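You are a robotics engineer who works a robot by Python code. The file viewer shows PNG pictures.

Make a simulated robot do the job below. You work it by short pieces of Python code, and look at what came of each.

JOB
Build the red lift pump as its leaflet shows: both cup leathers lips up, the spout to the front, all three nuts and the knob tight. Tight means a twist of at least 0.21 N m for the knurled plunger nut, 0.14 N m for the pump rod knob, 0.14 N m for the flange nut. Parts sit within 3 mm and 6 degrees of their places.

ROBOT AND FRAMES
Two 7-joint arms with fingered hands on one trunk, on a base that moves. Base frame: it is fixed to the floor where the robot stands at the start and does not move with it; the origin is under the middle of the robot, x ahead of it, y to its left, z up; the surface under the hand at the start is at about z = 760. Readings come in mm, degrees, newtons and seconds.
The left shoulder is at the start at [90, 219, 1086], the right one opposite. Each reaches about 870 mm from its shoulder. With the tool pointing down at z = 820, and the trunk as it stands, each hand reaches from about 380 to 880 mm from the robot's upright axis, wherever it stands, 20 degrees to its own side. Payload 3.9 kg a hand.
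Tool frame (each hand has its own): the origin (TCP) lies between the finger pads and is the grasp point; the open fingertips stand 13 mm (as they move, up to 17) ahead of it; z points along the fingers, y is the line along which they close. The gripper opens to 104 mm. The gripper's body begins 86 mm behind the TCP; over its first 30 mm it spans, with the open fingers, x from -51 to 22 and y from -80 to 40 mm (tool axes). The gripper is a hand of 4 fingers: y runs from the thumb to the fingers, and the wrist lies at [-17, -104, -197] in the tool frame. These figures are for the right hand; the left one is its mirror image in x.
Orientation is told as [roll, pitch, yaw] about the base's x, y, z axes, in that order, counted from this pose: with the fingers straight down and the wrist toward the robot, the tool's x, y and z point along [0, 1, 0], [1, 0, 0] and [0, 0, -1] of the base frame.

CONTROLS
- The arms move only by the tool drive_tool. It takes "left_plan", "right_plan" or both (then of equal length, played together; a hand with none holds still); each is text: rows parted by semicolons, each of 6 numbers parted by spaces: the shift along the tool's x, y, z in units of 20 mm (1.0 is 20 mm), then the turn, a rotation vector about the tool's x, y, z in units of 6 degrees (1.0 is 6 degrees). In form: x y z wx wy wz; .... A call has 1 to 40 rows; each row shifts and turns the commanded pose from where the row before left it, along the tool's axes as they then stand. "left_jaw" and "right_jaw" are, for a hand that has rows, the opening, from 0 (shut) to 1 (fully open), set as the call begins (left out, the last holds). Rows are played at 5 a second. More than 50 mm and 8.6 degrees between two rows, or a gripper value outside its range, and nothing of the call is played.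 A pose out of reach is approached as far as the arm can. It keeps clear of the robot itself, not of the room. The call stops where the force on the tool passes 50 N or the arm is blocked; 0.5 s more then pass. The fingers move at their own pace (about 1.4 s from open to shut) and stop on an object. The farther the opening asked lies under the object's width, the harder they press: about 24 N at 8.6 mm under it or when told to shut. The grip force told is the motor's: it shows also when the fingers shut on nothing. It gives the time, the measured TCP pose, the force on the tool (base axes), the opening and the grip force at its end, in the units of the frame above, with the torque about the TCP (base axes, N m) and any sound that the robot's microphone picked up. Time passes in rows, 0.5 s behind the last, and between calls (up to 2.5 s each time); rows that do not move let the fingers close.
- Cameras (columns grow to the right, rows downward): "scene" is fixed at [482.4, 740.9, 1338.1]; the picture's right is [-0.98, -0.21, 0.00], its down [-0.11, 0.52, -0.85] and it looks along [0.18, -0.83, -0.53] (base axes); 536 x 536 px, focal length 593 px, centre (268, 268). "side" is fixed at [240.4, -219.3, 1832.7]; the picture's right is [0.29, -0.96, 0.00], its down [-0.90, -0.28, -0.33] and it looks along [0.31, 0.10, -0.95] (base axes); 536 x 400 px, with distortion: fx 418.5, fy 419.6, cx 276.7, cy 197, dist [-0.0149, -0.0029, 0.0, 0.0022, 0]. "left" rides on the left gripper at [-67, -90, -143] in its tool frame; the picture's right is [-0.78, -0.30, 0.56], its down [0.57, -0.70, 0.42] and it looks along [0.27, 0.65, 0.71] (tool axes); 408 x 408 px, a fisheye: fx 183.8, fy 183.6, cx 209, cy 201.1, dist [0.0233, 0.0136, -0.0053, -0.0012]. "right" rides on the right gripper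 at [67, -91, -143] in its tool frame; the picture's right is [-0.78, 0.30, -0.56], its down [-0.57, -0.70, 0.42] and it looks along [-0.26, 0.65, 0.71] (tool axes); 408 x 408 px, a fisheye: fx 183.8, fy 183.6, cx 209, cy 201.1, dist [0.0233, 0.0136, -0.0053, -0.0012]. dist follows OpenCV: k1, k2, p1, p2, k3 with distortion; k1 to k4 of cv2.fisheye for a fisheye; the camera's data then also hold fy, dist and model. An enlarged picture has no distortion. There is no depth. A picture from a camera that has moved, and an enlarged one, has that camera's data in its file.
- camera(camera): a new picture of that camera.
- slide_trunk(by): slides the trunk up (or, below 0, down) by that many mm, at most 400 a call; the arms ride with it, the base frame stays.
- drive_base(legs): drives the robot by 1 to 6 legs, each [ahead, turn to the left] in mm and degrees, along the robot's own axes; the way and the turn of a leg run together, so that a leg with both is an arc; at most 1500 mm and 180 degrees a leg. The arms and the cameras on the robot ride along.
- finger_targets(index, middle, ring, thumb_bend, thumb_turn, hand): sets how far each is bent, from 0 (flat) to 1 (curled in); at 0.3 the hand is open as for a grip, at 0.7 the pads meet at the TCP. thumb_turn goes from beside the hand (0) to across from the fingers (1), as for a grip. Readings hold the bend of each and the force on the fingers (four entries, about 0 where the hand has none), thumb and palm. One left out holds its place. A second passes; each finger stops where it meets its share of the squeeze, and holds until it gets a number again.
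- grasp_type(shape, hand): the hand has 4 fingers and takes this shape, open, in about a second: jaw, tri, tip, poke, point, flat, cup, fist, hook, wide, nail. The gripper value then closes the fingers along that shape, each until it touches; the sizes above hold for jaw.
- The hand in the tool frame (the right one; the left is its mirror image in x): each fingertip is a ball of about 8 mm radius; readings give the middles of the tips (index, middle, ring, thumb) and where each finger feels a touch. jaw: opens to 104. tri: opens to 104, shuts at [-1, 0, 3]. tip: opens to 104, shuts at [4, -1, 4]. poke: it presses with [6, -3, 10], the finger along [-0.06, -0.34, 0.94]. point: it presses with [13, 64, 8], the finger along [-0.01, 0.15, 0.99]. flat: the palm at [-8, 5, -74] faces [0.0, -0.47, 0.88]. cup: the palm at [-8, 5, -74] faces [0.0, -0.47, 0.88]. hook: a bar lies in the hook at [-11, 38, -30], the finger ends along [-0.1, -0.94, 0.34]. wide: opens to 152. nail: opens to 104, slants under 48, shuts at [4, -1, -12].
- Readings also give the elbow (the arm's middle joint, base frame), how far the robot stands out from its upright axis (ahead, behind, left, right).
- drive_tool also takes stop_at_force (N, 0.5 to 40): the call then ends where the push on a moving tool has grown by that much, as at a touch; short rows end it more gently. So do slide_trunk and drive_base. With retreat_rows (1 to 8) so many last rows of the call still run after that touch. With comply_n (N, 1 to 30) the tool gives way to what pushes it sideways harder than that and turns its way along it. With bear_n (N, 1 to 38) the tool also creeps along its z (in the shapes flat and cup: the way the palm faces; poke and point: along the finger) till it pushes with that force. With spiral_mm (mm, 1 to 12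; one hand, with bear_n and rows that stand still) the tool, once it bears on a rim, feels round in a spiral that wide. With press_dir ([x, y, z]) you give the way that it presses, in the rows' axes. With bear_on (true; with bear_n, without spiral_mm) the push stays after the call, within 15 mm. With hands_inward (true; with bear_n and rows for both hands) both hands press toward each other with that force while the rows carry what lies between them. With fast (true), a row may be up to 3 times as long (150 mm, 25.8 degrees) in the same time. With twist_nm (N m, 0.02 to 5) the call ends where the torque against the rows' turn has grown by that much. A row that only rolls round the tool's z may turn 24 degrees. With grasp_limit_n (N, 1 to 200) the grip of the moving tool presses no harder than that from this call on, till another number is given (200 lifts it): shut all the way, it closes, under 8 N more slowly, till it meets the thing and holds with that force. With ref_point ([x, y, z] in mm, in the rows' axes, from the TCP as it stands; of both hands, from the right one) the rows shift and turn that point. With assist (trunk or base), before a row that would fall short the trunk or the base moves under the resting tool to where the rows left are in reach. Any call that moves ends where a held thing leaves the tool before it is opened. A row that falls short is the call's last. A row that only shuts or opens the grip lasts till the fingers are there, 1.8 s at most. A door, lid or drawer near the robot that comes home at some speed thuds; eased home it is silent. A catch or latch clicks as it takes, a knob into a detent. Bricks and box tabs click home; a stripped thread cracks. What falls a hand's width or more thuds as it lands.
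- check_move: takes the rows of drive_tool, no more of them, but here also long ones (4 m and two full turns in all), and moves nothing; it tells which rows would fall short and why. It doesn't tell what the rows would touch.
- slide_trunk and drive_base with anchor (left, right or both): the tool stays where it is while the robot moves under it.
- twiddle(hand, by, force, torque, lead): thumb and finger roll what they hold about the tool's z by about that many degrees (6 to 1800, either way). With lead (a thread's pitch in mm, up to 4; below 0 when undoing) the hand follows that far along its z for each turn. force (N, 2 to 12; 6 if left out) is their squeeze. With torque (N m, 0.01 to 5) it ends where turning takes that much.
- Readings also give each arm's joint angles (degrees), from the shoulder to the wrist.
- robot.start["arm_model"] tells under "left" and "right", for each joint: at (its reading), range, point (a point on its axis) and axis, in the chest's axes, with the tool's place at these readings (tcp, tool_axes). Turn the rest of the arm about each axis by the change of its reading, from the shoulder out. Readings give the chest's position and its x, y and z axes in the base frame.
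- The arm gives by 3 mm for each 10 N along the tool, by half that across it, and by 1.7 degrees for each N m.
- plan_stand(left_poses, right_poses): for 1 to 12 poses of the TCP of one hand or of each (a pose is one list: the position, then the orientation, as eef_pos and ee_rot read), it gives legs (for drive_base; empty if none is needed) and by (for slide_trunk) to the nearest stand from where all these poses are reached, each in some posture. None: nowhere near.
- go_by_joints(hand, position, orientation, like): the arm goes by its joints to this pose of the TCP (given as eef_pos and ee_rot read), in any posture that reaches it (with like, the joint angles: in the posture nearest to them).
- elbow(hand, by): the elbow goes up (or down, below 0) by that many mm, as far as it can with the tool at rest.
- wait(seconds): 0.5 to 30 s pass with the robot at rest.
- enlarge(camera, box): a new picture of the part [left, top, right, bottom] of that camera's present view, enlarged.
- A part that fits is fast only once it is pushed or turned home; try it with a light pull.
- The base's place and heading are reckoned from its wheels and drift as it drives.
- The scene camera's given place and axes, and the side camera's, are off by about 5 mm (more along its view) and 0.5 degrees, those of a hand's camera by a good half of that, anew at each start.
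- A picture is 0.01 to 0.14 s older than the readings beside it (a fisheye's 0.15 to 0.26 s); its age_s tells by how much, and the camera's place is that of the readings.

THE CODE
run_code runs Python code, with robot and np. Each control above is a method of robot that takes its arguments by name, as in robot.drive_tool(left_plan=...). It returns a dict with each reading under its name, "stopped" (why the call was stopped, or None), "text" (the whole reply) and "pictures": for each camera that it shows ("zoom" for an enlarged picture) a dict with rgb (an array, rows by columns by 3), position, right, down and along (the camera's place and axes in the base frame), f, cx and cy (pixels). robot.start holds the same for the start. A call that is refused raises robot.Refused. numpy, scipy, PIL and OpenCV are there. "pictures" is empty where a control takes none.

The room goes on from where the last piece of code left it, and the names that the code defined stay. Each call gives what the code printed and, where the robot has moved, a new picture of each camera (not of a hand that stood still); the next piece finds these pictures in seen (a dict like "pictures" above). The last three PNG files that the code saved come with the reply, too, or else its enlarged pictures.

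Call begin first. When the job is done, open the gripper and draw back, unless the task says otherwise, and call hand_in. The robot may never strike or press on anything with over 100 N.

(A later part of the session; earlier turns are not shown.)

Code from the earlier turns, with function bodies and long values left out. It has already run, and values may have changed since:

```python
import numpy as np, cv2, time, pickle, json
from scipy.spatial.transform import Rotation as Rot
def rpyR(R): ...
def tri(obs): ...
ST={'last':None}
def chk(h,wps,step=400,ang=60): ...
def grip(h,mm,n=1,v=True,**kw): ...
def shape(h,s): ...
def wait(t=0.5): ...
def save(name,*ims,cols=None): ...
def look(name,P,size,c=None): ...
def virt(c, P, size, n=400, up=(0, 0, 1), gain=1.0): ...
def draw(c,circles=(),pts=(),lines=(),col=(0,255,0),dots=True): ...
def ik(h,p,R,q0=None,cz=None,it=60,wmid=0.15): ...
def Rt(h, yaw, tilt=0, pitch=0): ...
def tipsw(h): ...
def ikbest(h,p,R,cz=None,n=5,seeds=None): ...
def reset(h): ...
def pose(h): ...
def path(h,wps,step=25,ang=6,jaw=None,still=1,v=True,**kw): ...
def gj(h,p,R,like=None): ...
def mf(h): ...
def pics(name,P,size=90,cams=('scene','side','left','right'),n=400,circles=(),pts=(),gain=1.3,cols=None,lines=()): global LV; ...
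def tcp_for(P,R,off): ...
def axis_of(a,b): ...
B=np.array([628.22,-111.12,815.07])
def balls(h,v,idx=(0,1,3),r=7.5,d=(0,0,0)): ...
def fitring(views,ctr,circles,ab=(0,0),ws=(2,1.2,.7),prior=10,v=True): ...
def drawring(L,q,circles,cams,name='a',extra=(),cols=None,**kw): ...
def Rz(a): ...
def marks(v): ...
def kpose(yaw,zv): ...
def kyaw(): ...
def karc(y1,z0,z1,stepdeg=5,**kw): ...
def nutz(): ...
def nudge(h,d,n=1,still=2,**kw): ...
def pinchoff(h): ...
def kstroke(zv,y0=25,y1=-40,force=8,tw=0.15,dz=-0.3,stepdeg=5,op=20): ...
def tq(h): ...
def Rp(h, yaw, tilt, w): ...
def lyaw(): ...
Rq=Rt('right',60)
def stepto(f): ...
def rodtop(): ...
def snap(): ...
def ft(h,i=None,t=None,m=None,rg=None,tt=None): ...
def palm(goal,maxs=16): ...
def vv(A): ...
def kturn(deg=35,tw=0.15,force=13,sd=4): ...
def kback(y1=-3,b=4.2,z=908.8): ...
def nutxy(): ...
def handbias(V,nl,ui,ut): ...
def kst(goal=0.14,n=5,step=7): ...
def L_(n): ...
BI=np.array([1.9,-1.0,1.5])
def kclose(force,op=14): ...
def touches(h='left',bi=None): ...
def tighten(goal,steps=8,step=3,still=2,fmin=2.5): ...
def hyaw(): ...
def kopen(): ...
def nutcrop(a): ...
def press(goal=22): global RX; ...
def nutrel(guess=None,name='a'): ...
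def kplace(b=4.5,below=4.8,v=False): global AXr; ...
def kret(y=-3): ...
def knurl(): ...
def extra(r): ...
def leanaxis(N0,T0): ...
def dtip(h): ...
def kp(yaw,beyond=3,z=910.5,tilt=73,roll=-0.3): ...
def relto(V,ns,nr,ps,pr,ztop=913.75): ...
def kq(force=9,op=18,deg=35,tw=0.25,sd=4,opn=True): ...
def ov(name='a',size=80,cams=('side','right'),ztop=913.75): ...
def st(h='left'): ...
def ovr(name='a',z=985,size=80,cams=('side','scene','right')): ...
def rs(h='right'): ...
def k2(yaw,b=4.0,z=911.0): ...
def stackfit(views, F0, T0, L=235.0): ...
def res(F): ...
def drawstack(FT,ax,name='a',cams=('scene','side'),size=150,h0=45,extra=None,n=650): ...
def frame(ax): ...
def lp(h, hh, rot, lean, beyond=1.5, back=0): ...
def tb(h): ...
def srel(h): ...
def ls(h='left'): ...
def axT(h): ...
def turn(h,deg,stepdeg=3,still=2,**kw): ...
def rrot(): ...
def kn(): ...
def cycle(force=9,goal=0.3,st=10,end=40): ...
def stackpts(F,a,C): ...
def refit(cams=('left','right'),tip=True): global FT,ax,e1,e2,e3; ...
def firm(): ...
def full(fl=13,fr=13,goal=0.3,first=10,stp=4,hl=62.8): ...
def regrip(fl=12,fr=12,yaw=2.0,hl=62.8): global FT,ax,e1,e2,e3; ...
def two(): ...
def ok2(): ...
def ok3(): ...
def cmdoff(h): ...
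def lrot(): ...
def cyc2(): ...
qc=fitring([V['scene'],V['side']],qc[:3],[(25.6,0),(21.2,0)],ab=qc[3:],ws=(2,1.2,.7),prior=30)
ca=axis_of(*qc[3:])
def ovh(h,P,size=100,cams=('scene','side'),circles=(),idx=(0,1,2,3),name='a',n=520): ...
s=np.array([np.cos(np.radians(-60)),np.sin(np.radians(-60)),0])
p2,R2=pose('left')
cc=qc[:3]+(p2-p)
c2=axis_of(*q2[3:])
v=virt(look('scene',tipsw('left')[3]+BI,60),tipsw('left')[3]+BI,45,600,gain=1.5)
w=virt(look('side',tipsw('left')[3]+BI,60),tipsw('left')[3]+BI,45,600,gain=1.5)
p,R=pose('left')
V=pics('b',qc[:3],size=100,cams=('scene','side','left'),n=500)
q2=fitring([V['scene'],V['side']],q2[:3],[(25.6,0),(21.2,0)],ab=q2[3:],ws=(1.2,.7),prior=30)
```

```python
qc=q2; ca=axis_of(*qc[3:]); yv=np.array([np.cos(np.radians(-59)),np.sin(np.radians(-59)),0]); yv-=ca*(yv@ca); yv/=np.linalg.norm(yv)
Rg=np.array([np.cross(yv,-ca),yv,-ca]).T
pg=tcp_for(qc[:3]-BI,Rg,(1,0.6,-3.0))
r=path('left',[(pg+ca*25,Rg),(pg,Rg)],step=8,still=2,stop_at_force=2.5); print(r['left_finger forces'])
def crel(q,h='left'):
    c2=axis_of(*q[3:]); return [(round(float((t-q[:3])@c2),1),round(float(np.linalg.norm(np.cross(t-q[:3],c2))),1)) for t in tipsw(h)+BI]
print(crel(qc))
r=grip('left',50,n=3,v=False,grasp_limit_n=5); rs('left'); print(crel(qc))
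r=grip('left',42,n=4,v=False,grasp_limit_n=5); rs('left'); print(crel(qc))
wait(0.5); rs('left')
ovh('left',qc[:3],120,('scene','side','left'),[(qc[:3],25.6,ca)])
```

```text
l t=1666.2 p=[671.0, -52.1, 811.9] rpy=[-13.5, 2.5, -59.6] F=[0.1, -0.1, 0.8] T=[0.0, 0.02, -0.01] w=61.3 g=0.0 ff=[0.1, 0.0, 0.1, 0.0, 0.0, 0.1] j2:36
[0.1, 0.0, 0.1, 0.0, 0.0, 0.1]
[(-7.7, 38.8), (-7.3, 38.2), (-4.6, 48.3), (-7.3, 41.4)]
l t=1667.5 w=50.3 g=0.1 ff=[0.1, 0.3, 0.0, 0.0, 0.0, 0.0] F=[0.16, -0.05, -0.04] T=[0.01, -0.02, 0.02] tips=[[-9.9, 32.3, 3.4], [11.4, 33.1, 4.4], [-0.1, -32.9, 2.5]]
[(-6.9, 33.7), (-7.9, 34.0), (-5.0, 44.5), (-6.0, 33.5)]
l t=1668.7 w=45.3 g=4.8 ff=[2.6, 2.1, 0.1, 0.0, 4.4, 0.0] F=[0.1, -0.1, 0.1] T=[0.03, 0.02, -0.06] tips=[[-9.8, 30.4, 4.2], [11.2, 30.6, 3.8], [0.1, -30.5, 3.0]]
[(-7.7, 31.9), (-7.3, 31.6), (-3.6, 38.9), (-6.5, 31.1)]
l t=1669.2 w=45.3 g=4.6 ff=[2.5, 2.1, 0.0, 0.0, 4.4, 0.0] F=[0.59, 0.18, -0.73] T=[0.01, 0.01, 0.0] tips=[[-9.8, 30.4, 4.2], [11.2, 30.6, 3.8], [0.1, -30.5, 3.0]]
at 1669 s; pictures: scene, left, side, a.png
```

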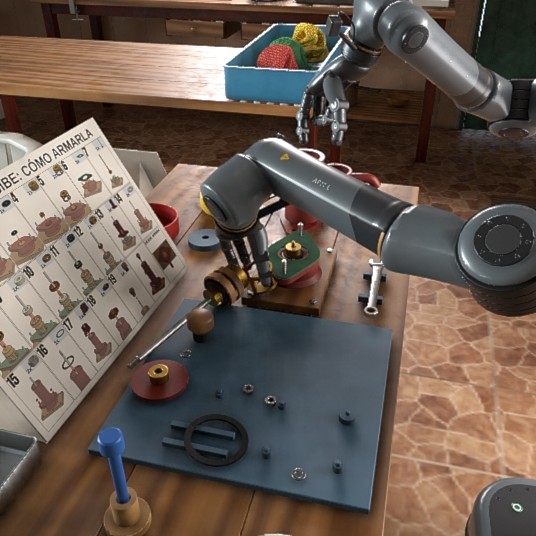

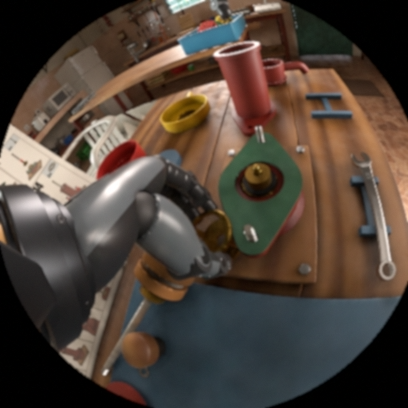

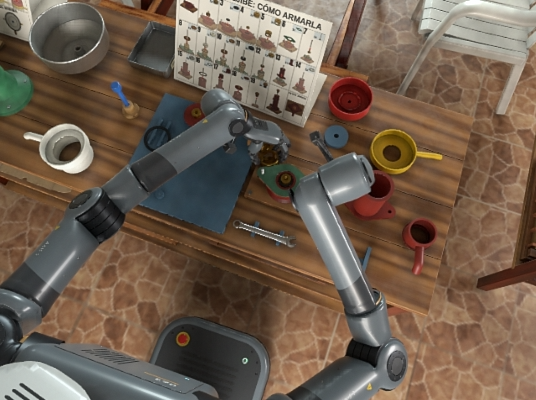

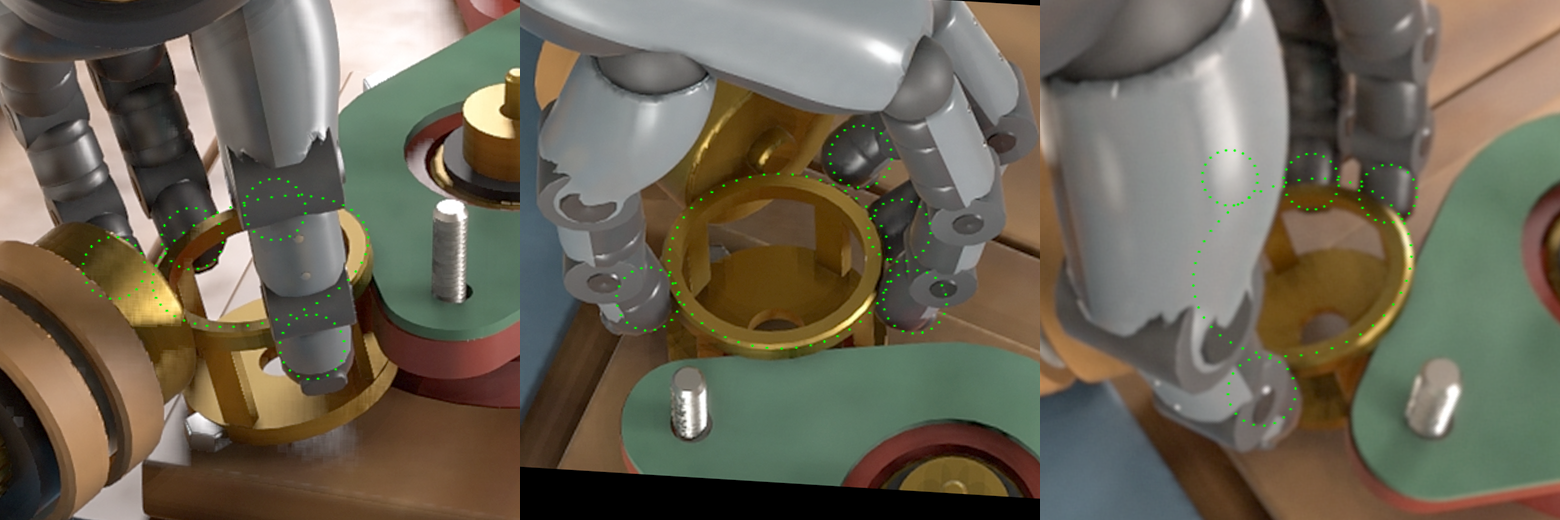

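```python
p,R=pose('left'); s=np.array([np.cos(np.radians(-60)),np.sin(np.radians(-60)),0])
r=path('left',[(p+ca*3+s*3,R),(p+ca*8+s*18,R),(p+ca*45+s*22,R),(p+ca*60+s*22+[0,0,40],R)],step=5,still=2,stop_at_force=3.5); rs('left')
p2,R2=pose('left'); cc=qc[:3]+(p2-p)
ovh('left',cc,120,('scene','side','left'),[(cc,25.6,ca),(cc-ca*33,25.6,ca)])
```

```text
l t=1674.5 p=[697.1, -65.3, 911.2] rpy=[-13.5, 2.5, -59.6] F=[-0.7, 0.2, -1.1] T=[-0.01, 0.0, -0.02] w=44.4 g=4.5 ff=[2.7, 0.9, 0.0, 0.0, 3.6, 0.0] j2:33
l t=1674.5 w=44.4 g=4.5 ff=[2.7, 0.9, 0.0, 0.0, 3.6, 0.0] F=[0.16, 0.11, -1.04] T=[-0.01, 0.0, -0.02] tips=[[-9.8, 30.4, 4.2], [11.2, 29.6, 2.3], [0.0, -29.5, 2.1]]
at 1675 s; pictures: scene, left, side, a.png
```

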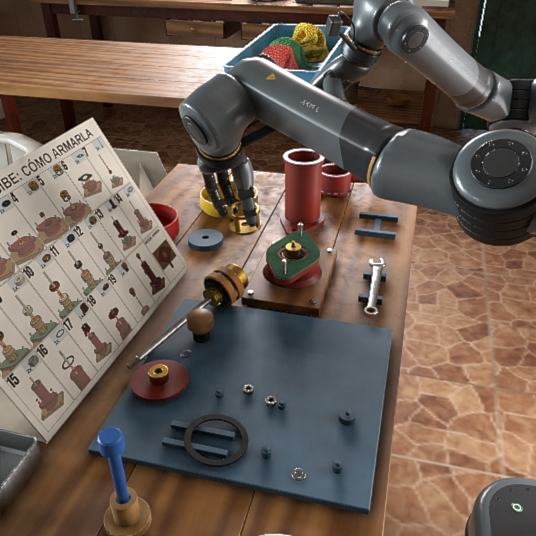

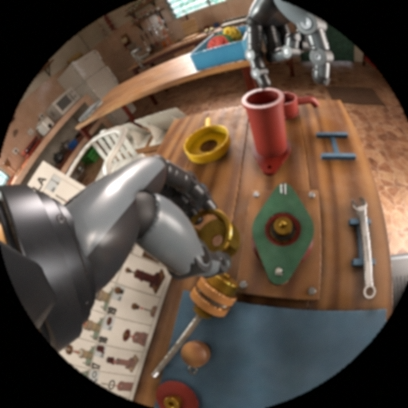

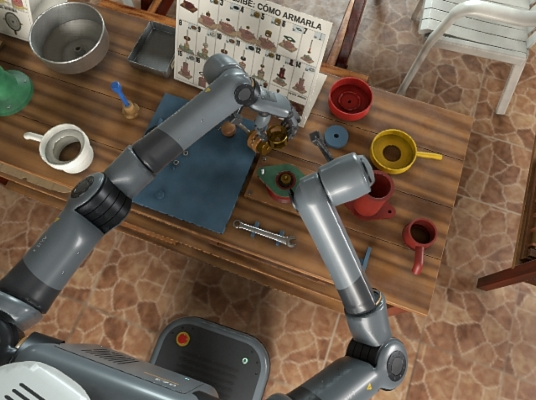

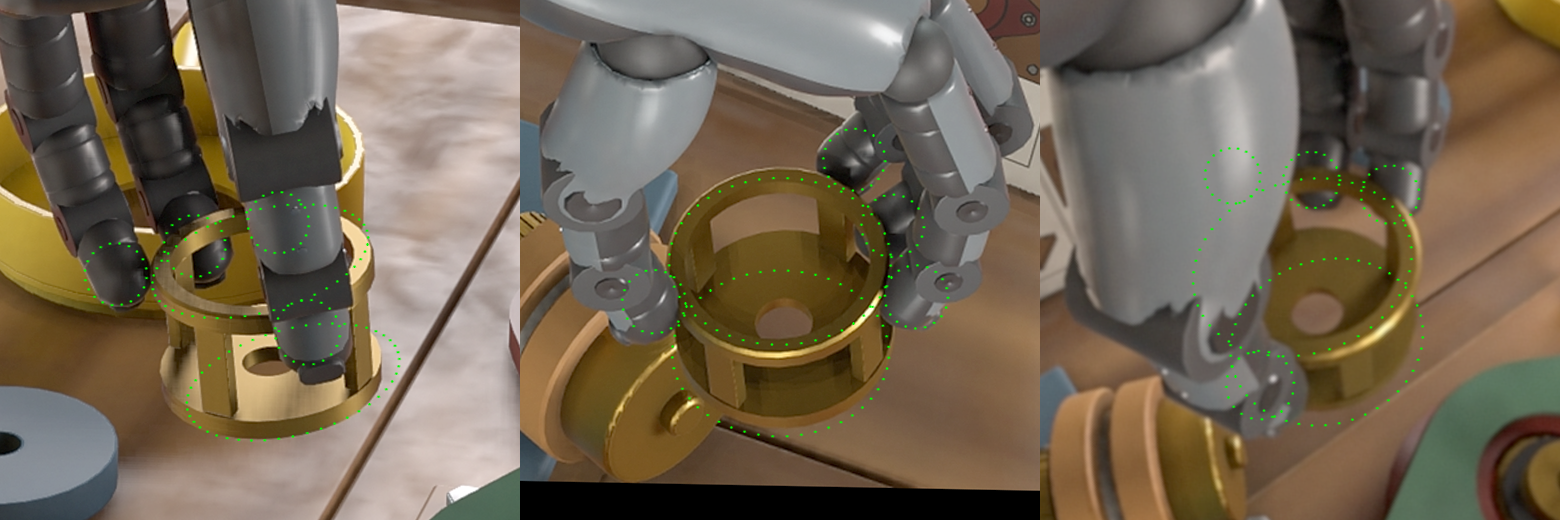

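```python
RL_h=np.array([[1,0,0],[0,0,-1],[0,1,0.]])  # columns: x=(1,0,0), y=(0,0,1), z=(0,-1,0)
print(RL_h[:,1],RL_h[:,2],np.linalg.det(RL_h))
ql=ST['last']['left_joint angles']; print(ql)
for az in (0,20,35):
    R=Rz(az)@RL_h
    for P in ((580,40,950),(540,60,960)):
        q,e,m,el=ik('left',np.array(P,float),R,ql); print(az,P,np.round(q),round(e,1),round(m),np.round(el))
        Rr_=Rt('right',az,90,0); o=ikbest('right',np.array(P)+R[:,2]*33,Rr_,seeds=[[12,43,-36,97,16,9,116],[8,36,-19,105,92,-14,36],[30,50,-40,90,90,-20,0]]); print('   R',[(round(m),np.round(q).tolist(),np.round(el).tolist()) for m,q,el in o[:2]])
```

```text
[0. 0. 1.] [ 0. -1.  0.] 1.0
[77.1, 10.3, -38.7, 39.3, 78.5, -72.6, -21.9]
0 (580, 40, 950) [ 30.   4.  16.  66. 125. -93. -82.] 0.0 22 [248. 232. 894.]
   R [(34, [24.0, 47.0, -47.0, 110.0, 35.0, 2.0, 104.0], [204.0, -410.0, 947.0]), (31, [16.0, 37.0, -31.0, 113.0, 74.0, -16.0, 58.0], [179.0, -378.0, 906.0])]
0 (540, 60, 960) [ 21.   4.  14.  80. 128. -90. -76.] 0.0 25 [206. 243. 870.]
   R [(27, [16.0, 43.0, -43.0, 117.0, 29.0, -6.0, 103.0], [172.0, -399.0, 919.0]), (23, [11.0, 34.0, -33.0, 121.0, 54.0, -17.0, 72.0], [151.0, -370.0, 890.0])]
20 (580, 40, 950) [ 15.  -0.  12.  87. 123. -73. -88.] 0.0 23 [177. 221. 857.]
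   R [(48, [25.0, 25.0, -16.0, 93.0, 106.0, -51.0, 24.0], [228.0, -326.0, 903.0]), (47, [60.0, 55.0, -87.0, 90.0, 36.0, 36.0, 125.0], [301.0, -406.0, 1068.0])]
20 (540, 60, 960) [  7.   1.  11.  98. 124. -73. -84.] 0.0 24 [137. 230. 846.]
   R [(42, [55.0, 59.0, -82.0, 102.0, 37.0, 28.0, 120.0], [284.0, -422.0, 1061.0]), (40, [21.0, 29.0, -21.0, 104.0, 105.0, -44.0, 30.0], [206.0, -347.0, 901.0])]
35 (580, 40, 950) [  5.  -3.   7.  99. 122. -59. -97.] 0.0 20 [129. 210. 845.]
   R [(42, [38.0, 19.0, -12.0, 72.0, 112.0, -72.0, 15.0], [283.0, -288.0, 932.0]), (40, [37.0, 17.0, -9.0, 72.0, 109.0, -74.0, 16.0], [281.0, -281.0, 929.0])]
35 (540, 60, 960) [ -2.  -2.   7. 108. 122. -59. -93.] 0.0 21 [ 90. 218. 840.]
   R [(44, [31.0, 21.0, -15.0, 86.0, 111.0, -66.0, 21.0], [254.0, -303.0, 913.0]), (42, [30.0, 19.0, -13.0, 87.0, 108.0, -68.0, 22.0], [252.0, -294.0, 908.0])]
at 1675 s; pictures: none, as the robot has not moved
```

```python
grip('left',41,n=2,v=False,grasp_limit_n=7); rs('left')
RH=Rz(20)@RL_h; PH=np.array([580,40,985.])
p,R=pose('left')
wps=[(np.array([630,0,930.]),Rt('left',-70,0,0)),(PH,RH)]
print(Rt('left',-70,0,0).round(2)); print(chk('left',wps))
```

```text
l t=1675.4 w=41.4 g=3.2 ff=[3.6, 1.1, 0.0, 0.0, 4.6, 0.0] F=[-0.08, 0.08, -1.6] T=[-0.02, 0.02, 0.01] tips=[[-9.8, 30.9, 4.0], [11.7, 29.1, 5.0], [0.4, -29.4, 2.9]]
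[[ 0.94  0.34  0.  ]
 [ 0.34 -0.94  0.  ]
 [ 0.    0.   -1.  ]]
every row is in reach
left fingertips at the last pose, as now bent (base frame): [[571.0, 33.0, 1016.0], [591.0, 40.0, 1014.0], [610.0, 51.0, 1009.0], [581.0, 38.0, 956.0]]
at 1675 s; pictures: scene, side
```

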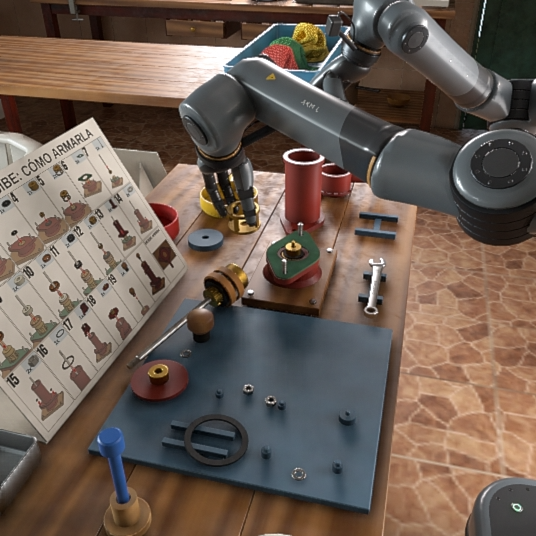

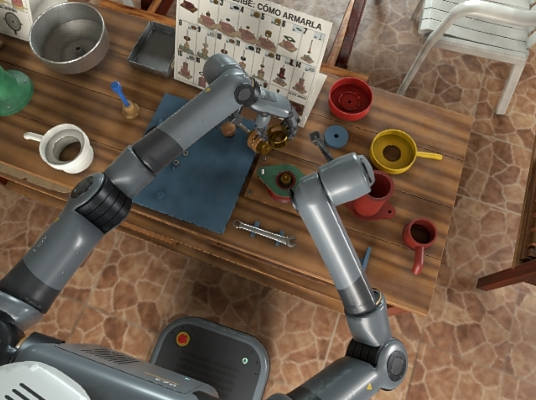

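```python
grip('left',37.5,n=2,v=False,grasp_limit_n=6); rs('left')
r=path('left',wps,step=15,ang=4,still=2); rs('left')
p,R=pose('left'); cc=p+BI+R@np.array([1,0.6,-5.])
ovh('left',cc+R[:,2]*15,120,('scene','side','left'),[(cc,25.6,R[:,2]),(cc+R[:,2]*33,25.6,R[:,2])])
```

```text
l t=1676.2 w=40.2 g=5.6 ff=[4.2, 1.0, 0.1, 0.1, 5.2, 0.0] F=[0.14, -0.01, -1.57] T=[0.01, -0.01, -0.02] tips=[[-9.1, 30.4, 3.7], [11.7, 29.1, 5.0], [0.4, -29.4, 2.9]]
l t=1682.7 p=[579.5, 39.6, 984.1] rpy=[36.3, -89.6, -106.1] F=[0.9, 0.0, -1.9] T=[0.01, 0.0, -0.02] w=40.5 g=5.5 ff=[3.6, 1.1, 0.1, 0.1, 5.8, 0.0] j2:32
l t=1682.7 w=40.5 g=5.5 ff=[3.6, 1.1, 0.1, 0.1, 5.8, 0.0] F=[0.3, 0.05, -0.92] T=[0.01, 0.0, -0.02] tips=[[-8.6, 28.4, 4.0], [11.2, 28.0, 4.7], [0.9, -28.6, 1.9]]
at 1683 s; pictures: scene, left, side, a.png
```

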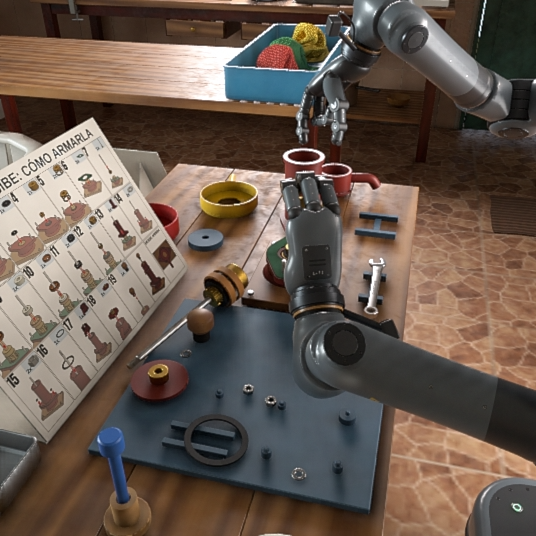

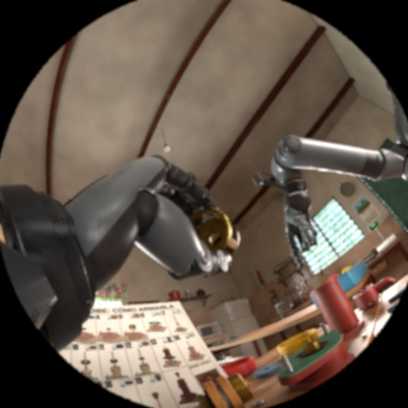

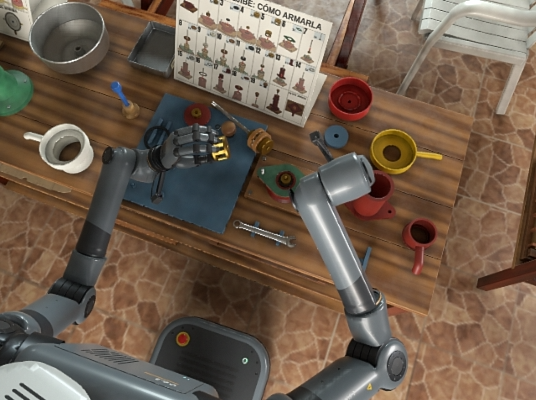

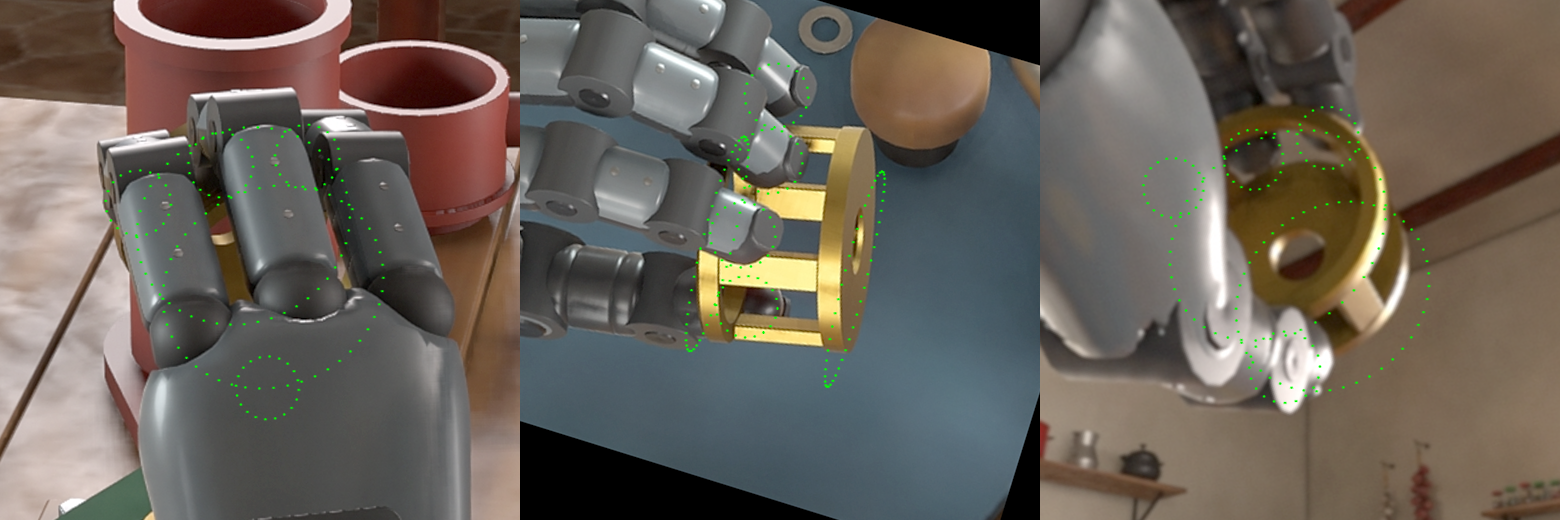

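```python
p,R=pose('left'); a0=R[:,2]+0.2*R[:,0]+0.15*R[:,1]; a0/=np.linalg.norm(a0)
C0=p+BI+R@np.array([1,0.6,-6.])+a0*31
def Rface(a):
    z=-a; x=np.array([0,0,1.]); x-=z*(x@z); x/=np.linalg.norm(x); return np.array([x,np.cross(z,x),z]).T
Rr2=Rface(a0); print(C0,a0,rpyR(Rr2))
o=ikbest('right',C0+a0*80,Rr2,seeds=[[25,25,-16,93,106,-51,24],[38,19,-12,72,112,-72,15]]); print([(round(m),np.round(q).tolist(),np.round(el).tolist()) for m,q,el in o])
shape('right','tri'); grip('right',66,n=2,v=False,grasp_limit_n=6)
gj('right',C0+a0*150,Rr2,like=o[0][1].tolist())
path('right',[(C0+a0*60,Rr2)],step=20,still=2)
V=pics('a',C0,size=110,cams=('side','right','left'),n=500,circles=[(C0,25.6,a0)])
```

```text
[596.5   18.58 991.09] [ 0.52 -0.84  0.14] [81.77  0.   31.39]
[(38, [43.0, 24.0, -6.0, 72.0, 106.0, -77.0, 20.0], [304.0, -310.0, 966.0]), (37, [43.0, 24.0, -5.0, 72.0, 106.0, -78.0, 20.0], [304.0, -308.0, 965.0])]
r t=1687.9 p=[673.2, -108.7, 1013.1] rpy=[81.9, 0.0, 31.6] F=[-0.2, 0.1, -0.3] T=[-0.03, 0.0, 0.02] w=65.7 g=0.1 ff=[0.0, 0.1, 0.1, 0.1, 0.0, 0.1] j5:34
   q [58.3, 36.6, -23.5, 47.8, 129.5, -79.4, 6.3] elbow [339.1, -336.6, 1046.0]
r t=1689.4 p=[628.1, -31.5, 997.6] rpy=[81.8, 0.2, 31.1] F=[0.3, 0.8, 0.0] T=[-0.02, 0.0, 0.02] w=65.7 g=0.1 ff=[0.0, 0.0, 0.0, 0.0, 0.0, 0.0] j5:36
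at 1689 s; pictures: scene, right, left, side, a.png
```

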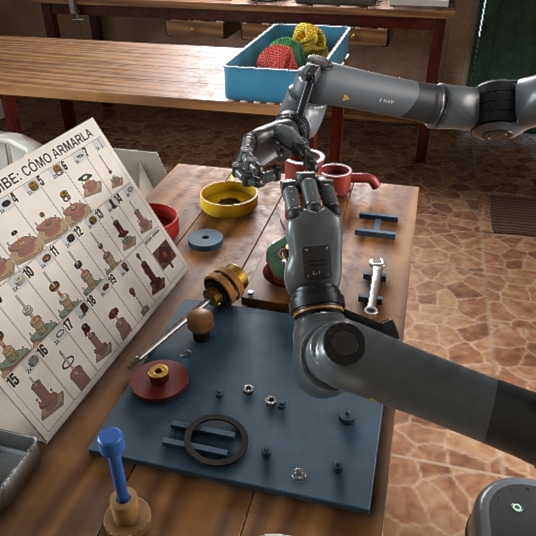

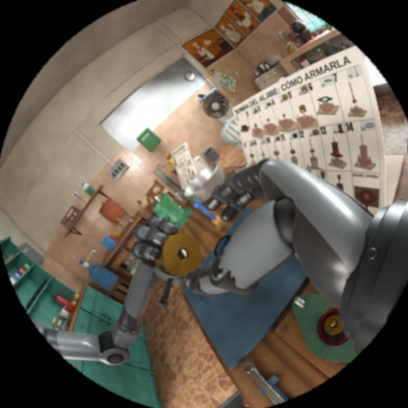

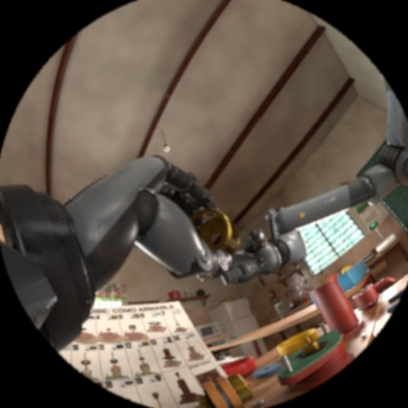

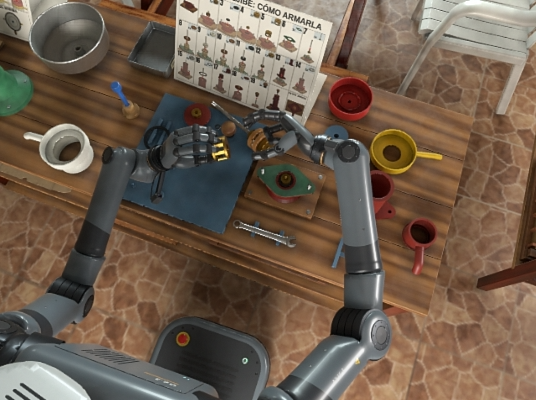

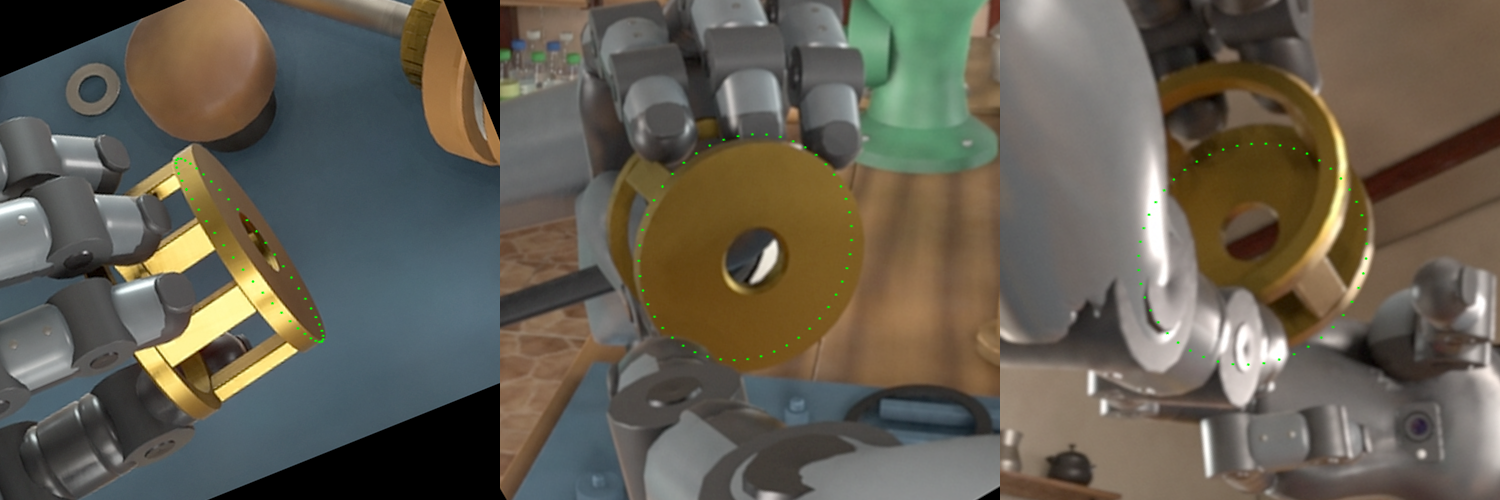

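```python
def rotcam(c,Q,O):
    d=dict(c); d['position']=Q@(np.array(c['position'])-O)
    for k in ('right','down','along'): d[k]=Q@np.array(c[k])
    return d
def fitany(views,C,a,circles,ws=(2.5,1.5,1,.7),prior=20):
    Q=Rot.align_vectors([[0,0,1.]],[a])[0].as_matrix()
    q=fitring([rotcam(v,Q,C) for v in views],np.zeros(3),circles,ws=ws,prior=prior)
    return C+Q.T@q[:3],Q.T@axis_of(*q[3:])
Ch,e=tri([(V['vside'],(256,240)),(V['vright'],(255,260))]); print(Ch,e)
C1,a1=fitany([V['side'],V['right']],Ch,a0+[0,0,.08],[(25.3,0),(7.3,0)])
print(C1,a1)
save('a',*[draw(V['v'+c],[(C1,25.3,a1),(C1,7.3,a1),(C1-a1*4,25.6,a1),(C1-a1*33,25.6,a1)]+balls('left',V['v'+c],(0,1,2,3),r=7.3,d=BI)) for c in ('side','right','left')])
print([(round(float((t-C1)@a1),1),round(float(np.linalg.norm(np.cross(t-C1,a1))),1)) for t in tipsw('left')+BI])
```

```text
[598.45  17.22 989.83] [0.78, 0.78]
ring [ 0.31  0.58  0.14 -1.65 -1.58] n 89 med 0.21
[598.97  17.47 990.19] [ 0.48 -0.85  0.21]
[(-18.3, 33.1), (-15.1, 28.2), (-18.0, 34.0), (-30.4, 28.0)]
at 1689 s; pictures: a.png
```

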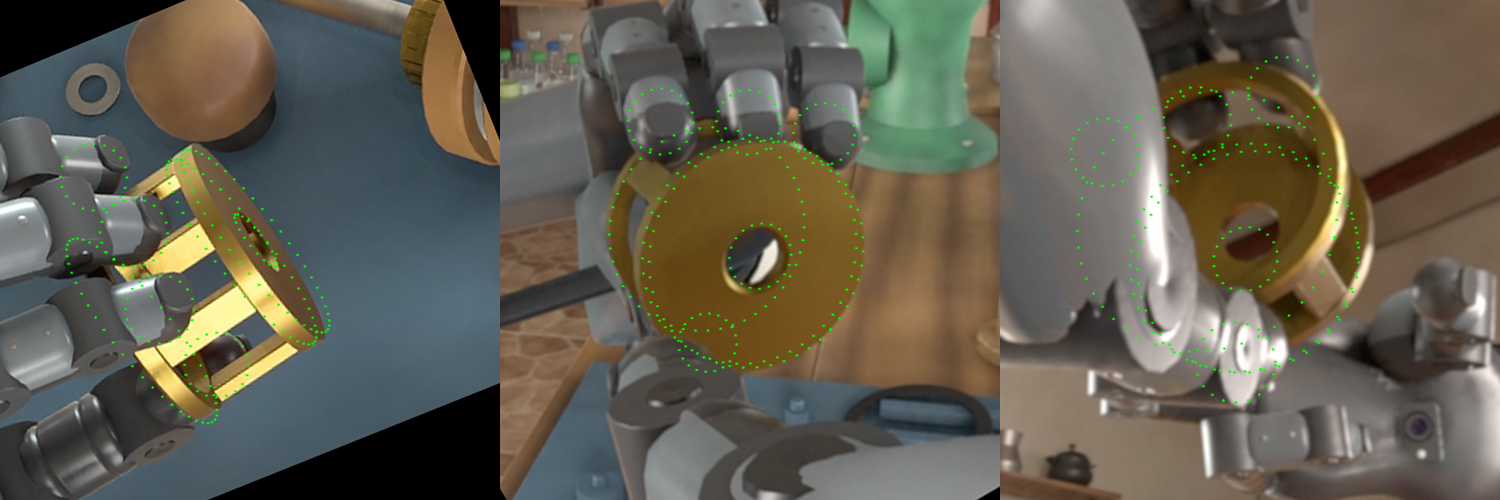

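```python
Rr2=Rface(a1)
pt=tcp_for(C1-BI,Rr2,(-1,0.6,-0.8))
r=path('right',[(pt+a1*25,Rr2),(pt,Rr2)],step=8,still=2,stop_at_force=2.5)
def rel2(h,C,a): return [(round(float((t-C)@a),1),round(float(np.linalg.norm(np.cross(t-C,a))),1)) for t in tipsw(h)+BI]
print(rel2('right',C1,a1))
r=grip('right',52,n=2,v=False,grasp_limit_n=5); print(rel2('right',C1,a1)); rs('right'); rs('left')
ovh('right',C1,110,('side','right','left'),[(C1,25.3,a1)],idx=(0,1,3))
```

```text
r t=1692.3 p=[596.8, 17.6, 990.7] rpy=[77.7, 0.0, 29.3] F=[0.6, 0.4, 0.2] T=[0.01, -0.02, -0.02] w=65.7 g=0.0 ff=[0.0, 0.0, 0.0, 0.0, 0.0, 0.0] j5:42
[(-4.1, 42.4), (-4.4, 41.7), (53.6, 30.5), (-2.7, 43.1)]
[(-3.6, 35.2), (-4.4, 34.8), (53.6, 30.5), (-3.5, 35.6)]
r t=1693.7 w=52.2 g=0.1 ff=[0.0, 0.0, 0.0, 0.1, 0.3, 0.0] F=[-0.07, 0.01, -0.03] T=[0.01, 0.0, -0.02] tips=[[9.8, 34.0, 3.5], [-10.8, 34.1, 4.3], [-0.2, -34.9, 3.5]]
l t=1693.7 w=39.3 g=4.1 ff=[3.1, 0.7, 0.0, 0.0, 4.7, 0.0] F=[0.17, 0.27, -1.44] T=[0.01, 0.01, 0.03] tips=[[-8.5, 28.9, 4.2], [11.2, 28.0, 4.7], [0.9, -29.3, 3.2]]
at 1694 s; pictures: scene, right, side, a.png
```

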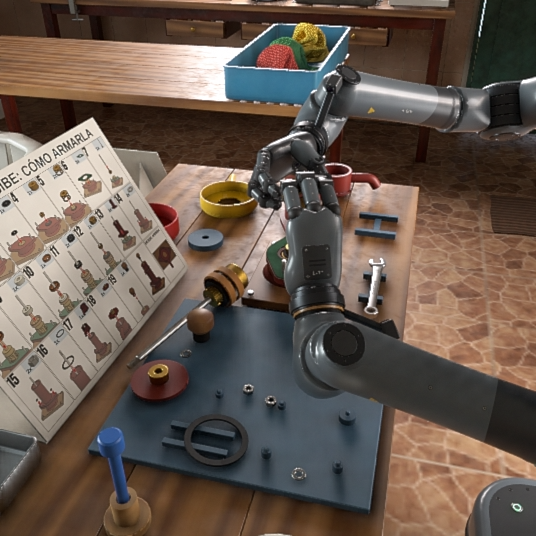

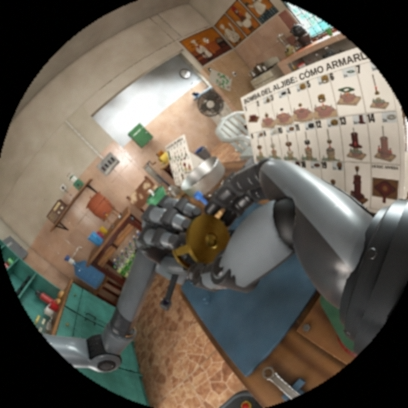

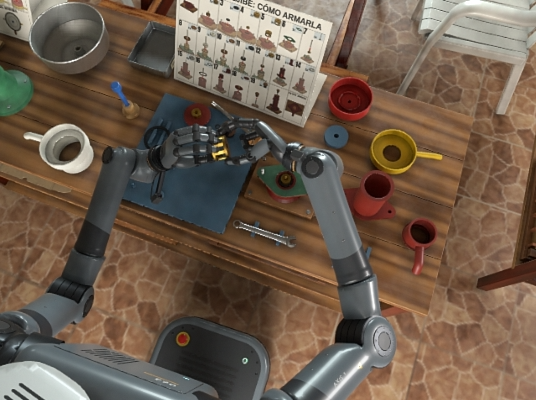

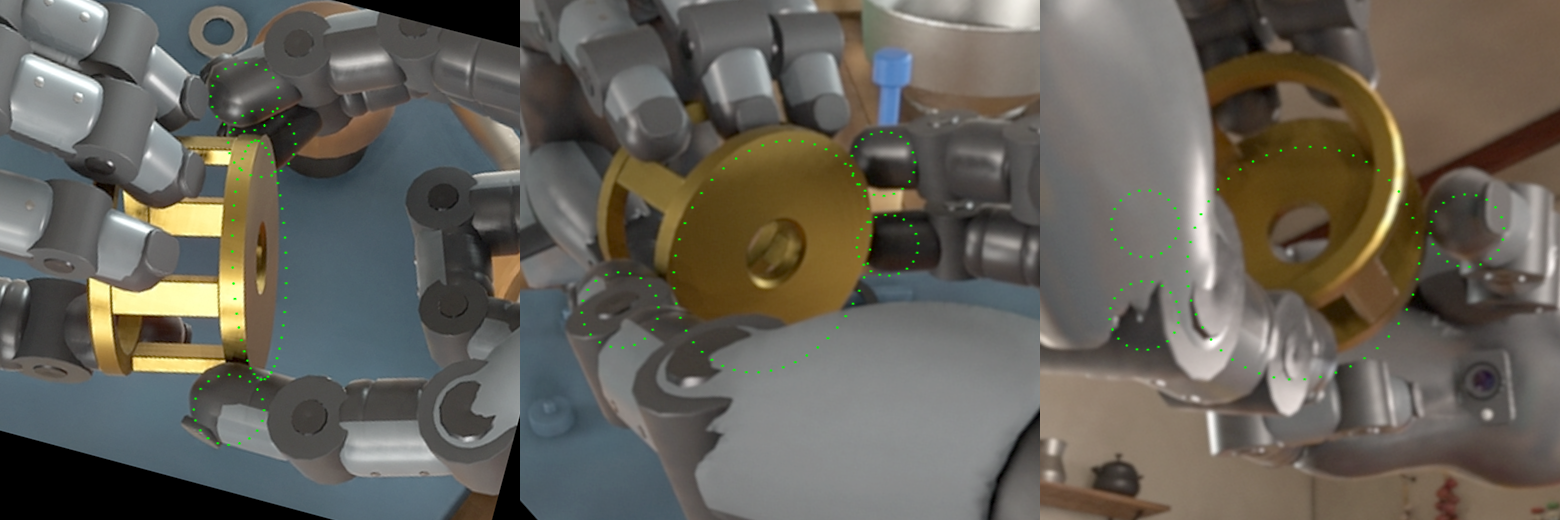

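```python
nudge('right',-a1*1.2+np.array([0,0,0.8]),still=1)
r=grip('right',40,n=5,v=False,grasp_limit_n=6); rs('right'); rs('left')
wait(0.5); rs('right'); print(ST['last']['right_touch'])
ovh('right',C1,110,('side','right','left'),[(C1,25.3,a1)],idx=(0,1,3))
```

```text
r t=1696.2 w=45.1 g=6.4 ff=[2.5, 2.9, 0.1, 0.0, 5.7, 0.1] F=[-0.6, -0.09, -0.09] T=[0.01, -0.01, 0.04] tips=[[9.6, 29.8, 3.9], [-11.6, 30.1, 4.3], [0.2, -31.6, 3.3]]
l t=1696.2 w=39.2 g=5.1 ff=[3.9, 1.4, 0.1, 0.0, 5.3, 0.0] F=[0.64, -0.02, -1.2] T=[0.06, 0.04, -0.03] tips=[[-8.4, 29.3, 4.0], [11.2, 28.2, 3.0], [-0.4, -28.7, 2.8]]
r t=1696.7 w=45.1 g=5.8 ff=[2.4, 2.8, 0.0, 0.0, 5.6, 0.1] F=[-0.68, -0.07, -0.2] T=[-0.03, 0.01, 0.01] tips=[[9.6, 29.8, 3.9], [-11.6, 30.1, 4.3], [0.2, -31.6, 3.3]]
[[7.6, 23.7, 1.8], [-10.1, 23.9, 3.7], None, [-1.3, -25.9, 2.7]]
at 1697 s; pictures: scene, right, side, a.png
```

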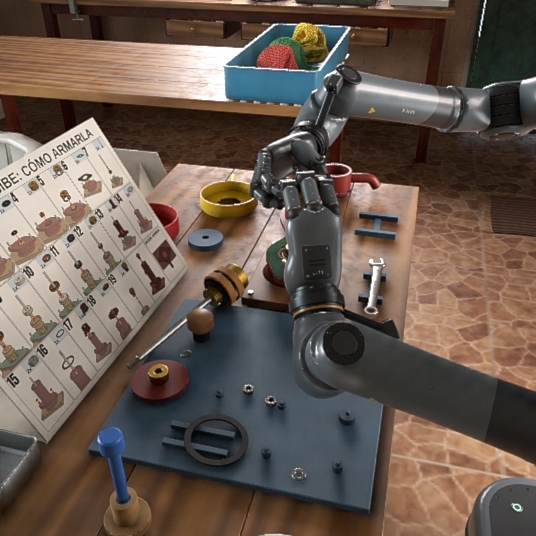

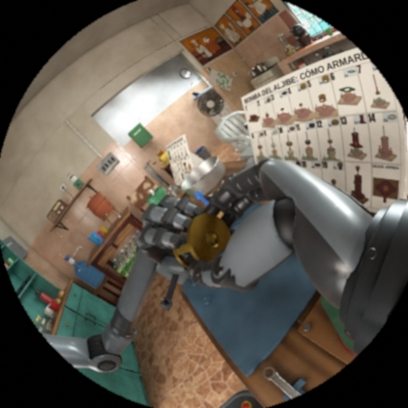

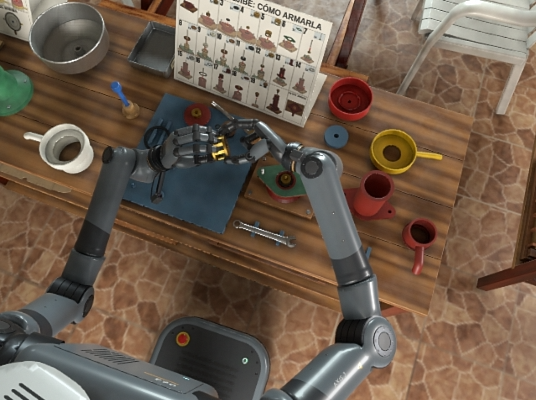

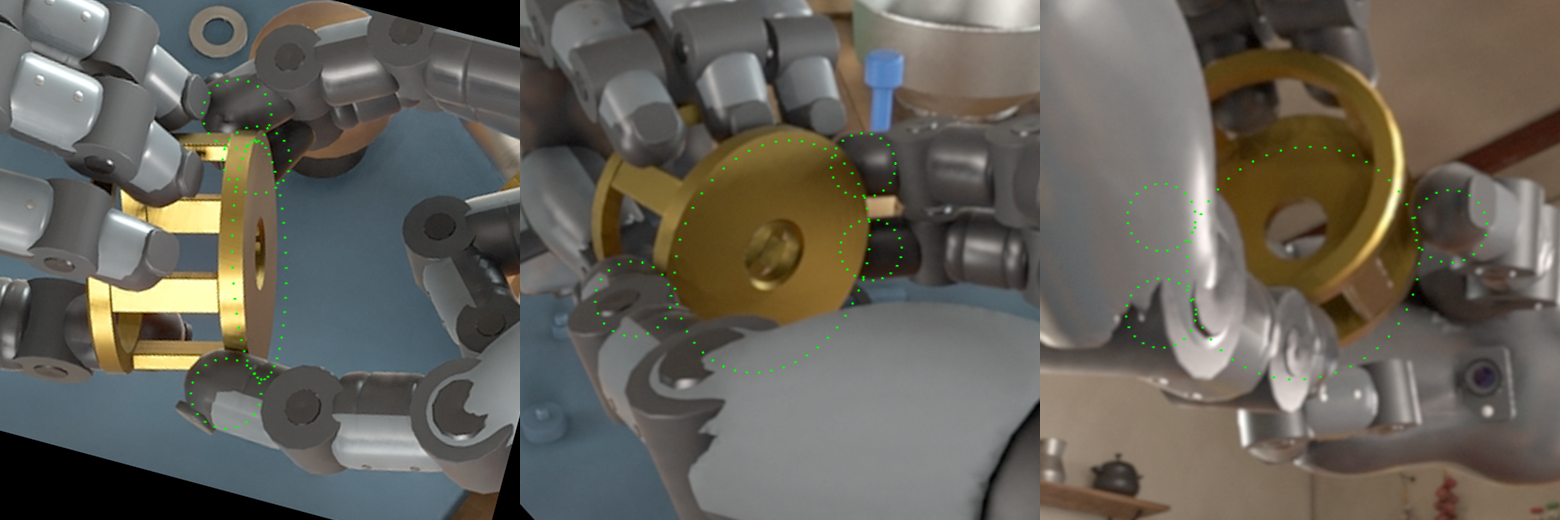

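```python
grip('left',72,n=3,v=False); rs('right')
nudge('left',-a1*3,still=0); reset('left')
p,R=pose('left'); path('left',[(p-a1*45,R),(p-a1*60+[-60,120,0],R)],step=15,still=1); rs('right')
print(rpyR(Rq),Rq.round(2))
p,R=pose('right')
wps=[(np.array([*B[:2],935.]),Rq)]
print(chk('right',wps))
ovh('right',C1,110,('side','right','scene'),[(C1,25.3,a1),(C1-a1*33,25.3,a1)],idx=(0,1,3))
```

```text
r t=1698.5 w=44.8 g=5.6 ff=[2.1, 3.2, 0.0, 0.1, 5.1, 0.1] F=[-0.34, 0.1, -0.2] T=[0.04, 0.03, 0.01] tips=[[9.6, 29.8, 3.9], [-11.6, 30.1, 4.3], [0.2, -31.6, 3.3]]
l t=1702.7 p=[491.1, 213.9, 971.1] rpy=[29.6, -89.6, -99.5] F=[-0.1, -0.5, 0.2] T=[-0.01, 0.03, -0.04] w=72.8 g=0.1 ff=[0.0, 0.0, 0.1, 0.1, 0.0, 0.0] j5:19
r t=1702.7 w=44.7 g=6.0 ff=[2.3, 3.2, 0.0, 0.1, 5.2, 0.0] F=[-0.34, 0.1, -0.2] T=[0.0, -0.02, -0.01] tips=[[9.6, 29.8, 3.9], [-11.6, 30.1, 4.3], [0.2, -31.6, 3.3]]
[ 0.  0. 60.] [[-0.87  0.5   0.  ]
 [ 0.5   0.87  0.  ]
 [ 0.    0.   -1.  ]]
every row is in reach
right fingertips at the last pose, as now bent (base frame): [[635.0, -80.0, 931.0], [653.0, -90.0, 931.0], [651.0, -130.0, 1000.0], [612.0, -138.0, 932.0]]
at 1703 s; pictures: scene, left, side, a.png
```

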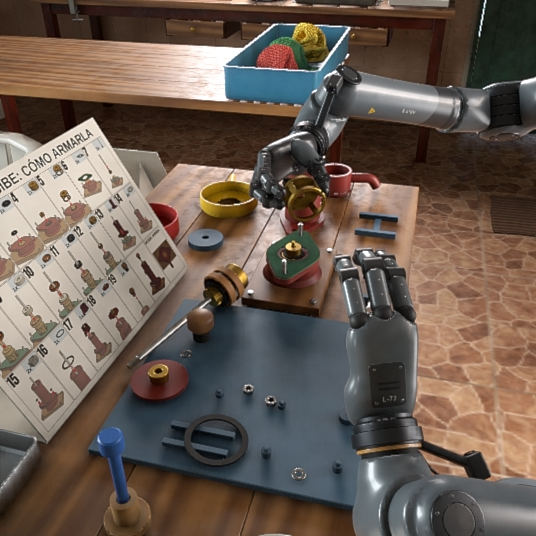

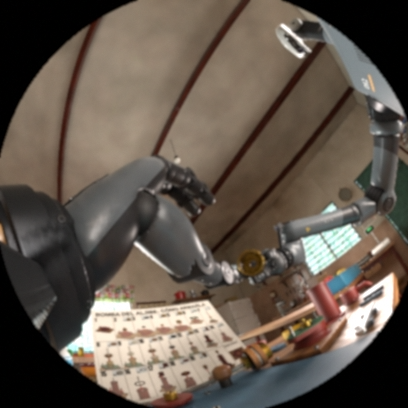

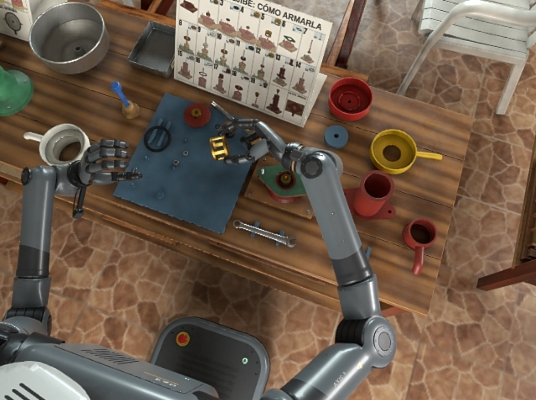

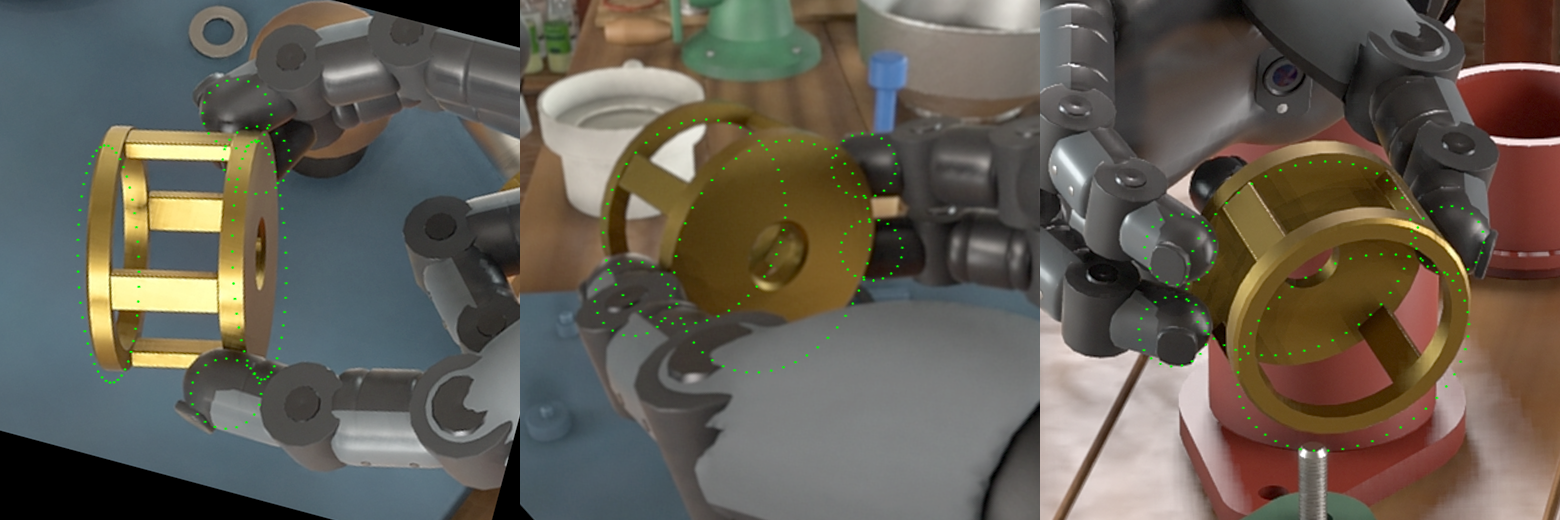

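```python
r=path('right',wps,step=15,ang=4,still=0); 
r=path('right',[(tcp_for(np.r_[B[:2],885]-BI,Rq,(-1,0,-1)),Rq)],step=12,still=2); rs('right')
wait(0.5)
Cg=np.r_[B[:2],885]
V=pics('a',Cg-[0,0,25],size=140,cams=('scene','side','right'),n=500)
qg=fitring([V['scene'],V['side']],Cg,[(25.3,0),(7.3,0),(25.6,-30.5)],ws=(3,2,1.2,.7),prior=20)
drawring(V,qg,[(25.3,0),(7.3,0),(25.6,-30.5)],('scene','side','right'),name='a')
```

```text
r t=1707.3 p=[627.4, -111.9, 934.7] rpy=[0.0, 0.0, 59.9] F=[-0.8, -0.6, -0.1] T=[-0.01, 0.01, -0.04] w=44.7 g=5.6 ff=[2.4, 3.1, 0.1, 0.1, 5.3, 0.1] j4:46
r t=1708.7 p=[625.5, -109.0, 881.4] rpy=[0.1, 0.0, 59.9] F=[-0.8, 0.6, -0.2] T=[0.0, -0.01, 0.0] w=44.7 g=5.8 ff=[2.3, 3.2, 0.1, 0.2, 5.2, 0.0] j4:46
r t=1708.7 w=44.7 g=5.8 ff=[2.3, 3.2, 0.1, 0.2, 5.2, 0.0] F=[0.17, 0.08, -0.55] T=[0.0, -0.01, 0.0] tips=[[9.6, 29.8, 3.9], [-11.6, 30.1, 4.3], [0.2, -31.6, 3.3]]
ring [ 626.63 -108.58  885.86   -1.62    1.33] n 153 med 0.25
at 1709 s; pictures: scene, right, side, a.png
```

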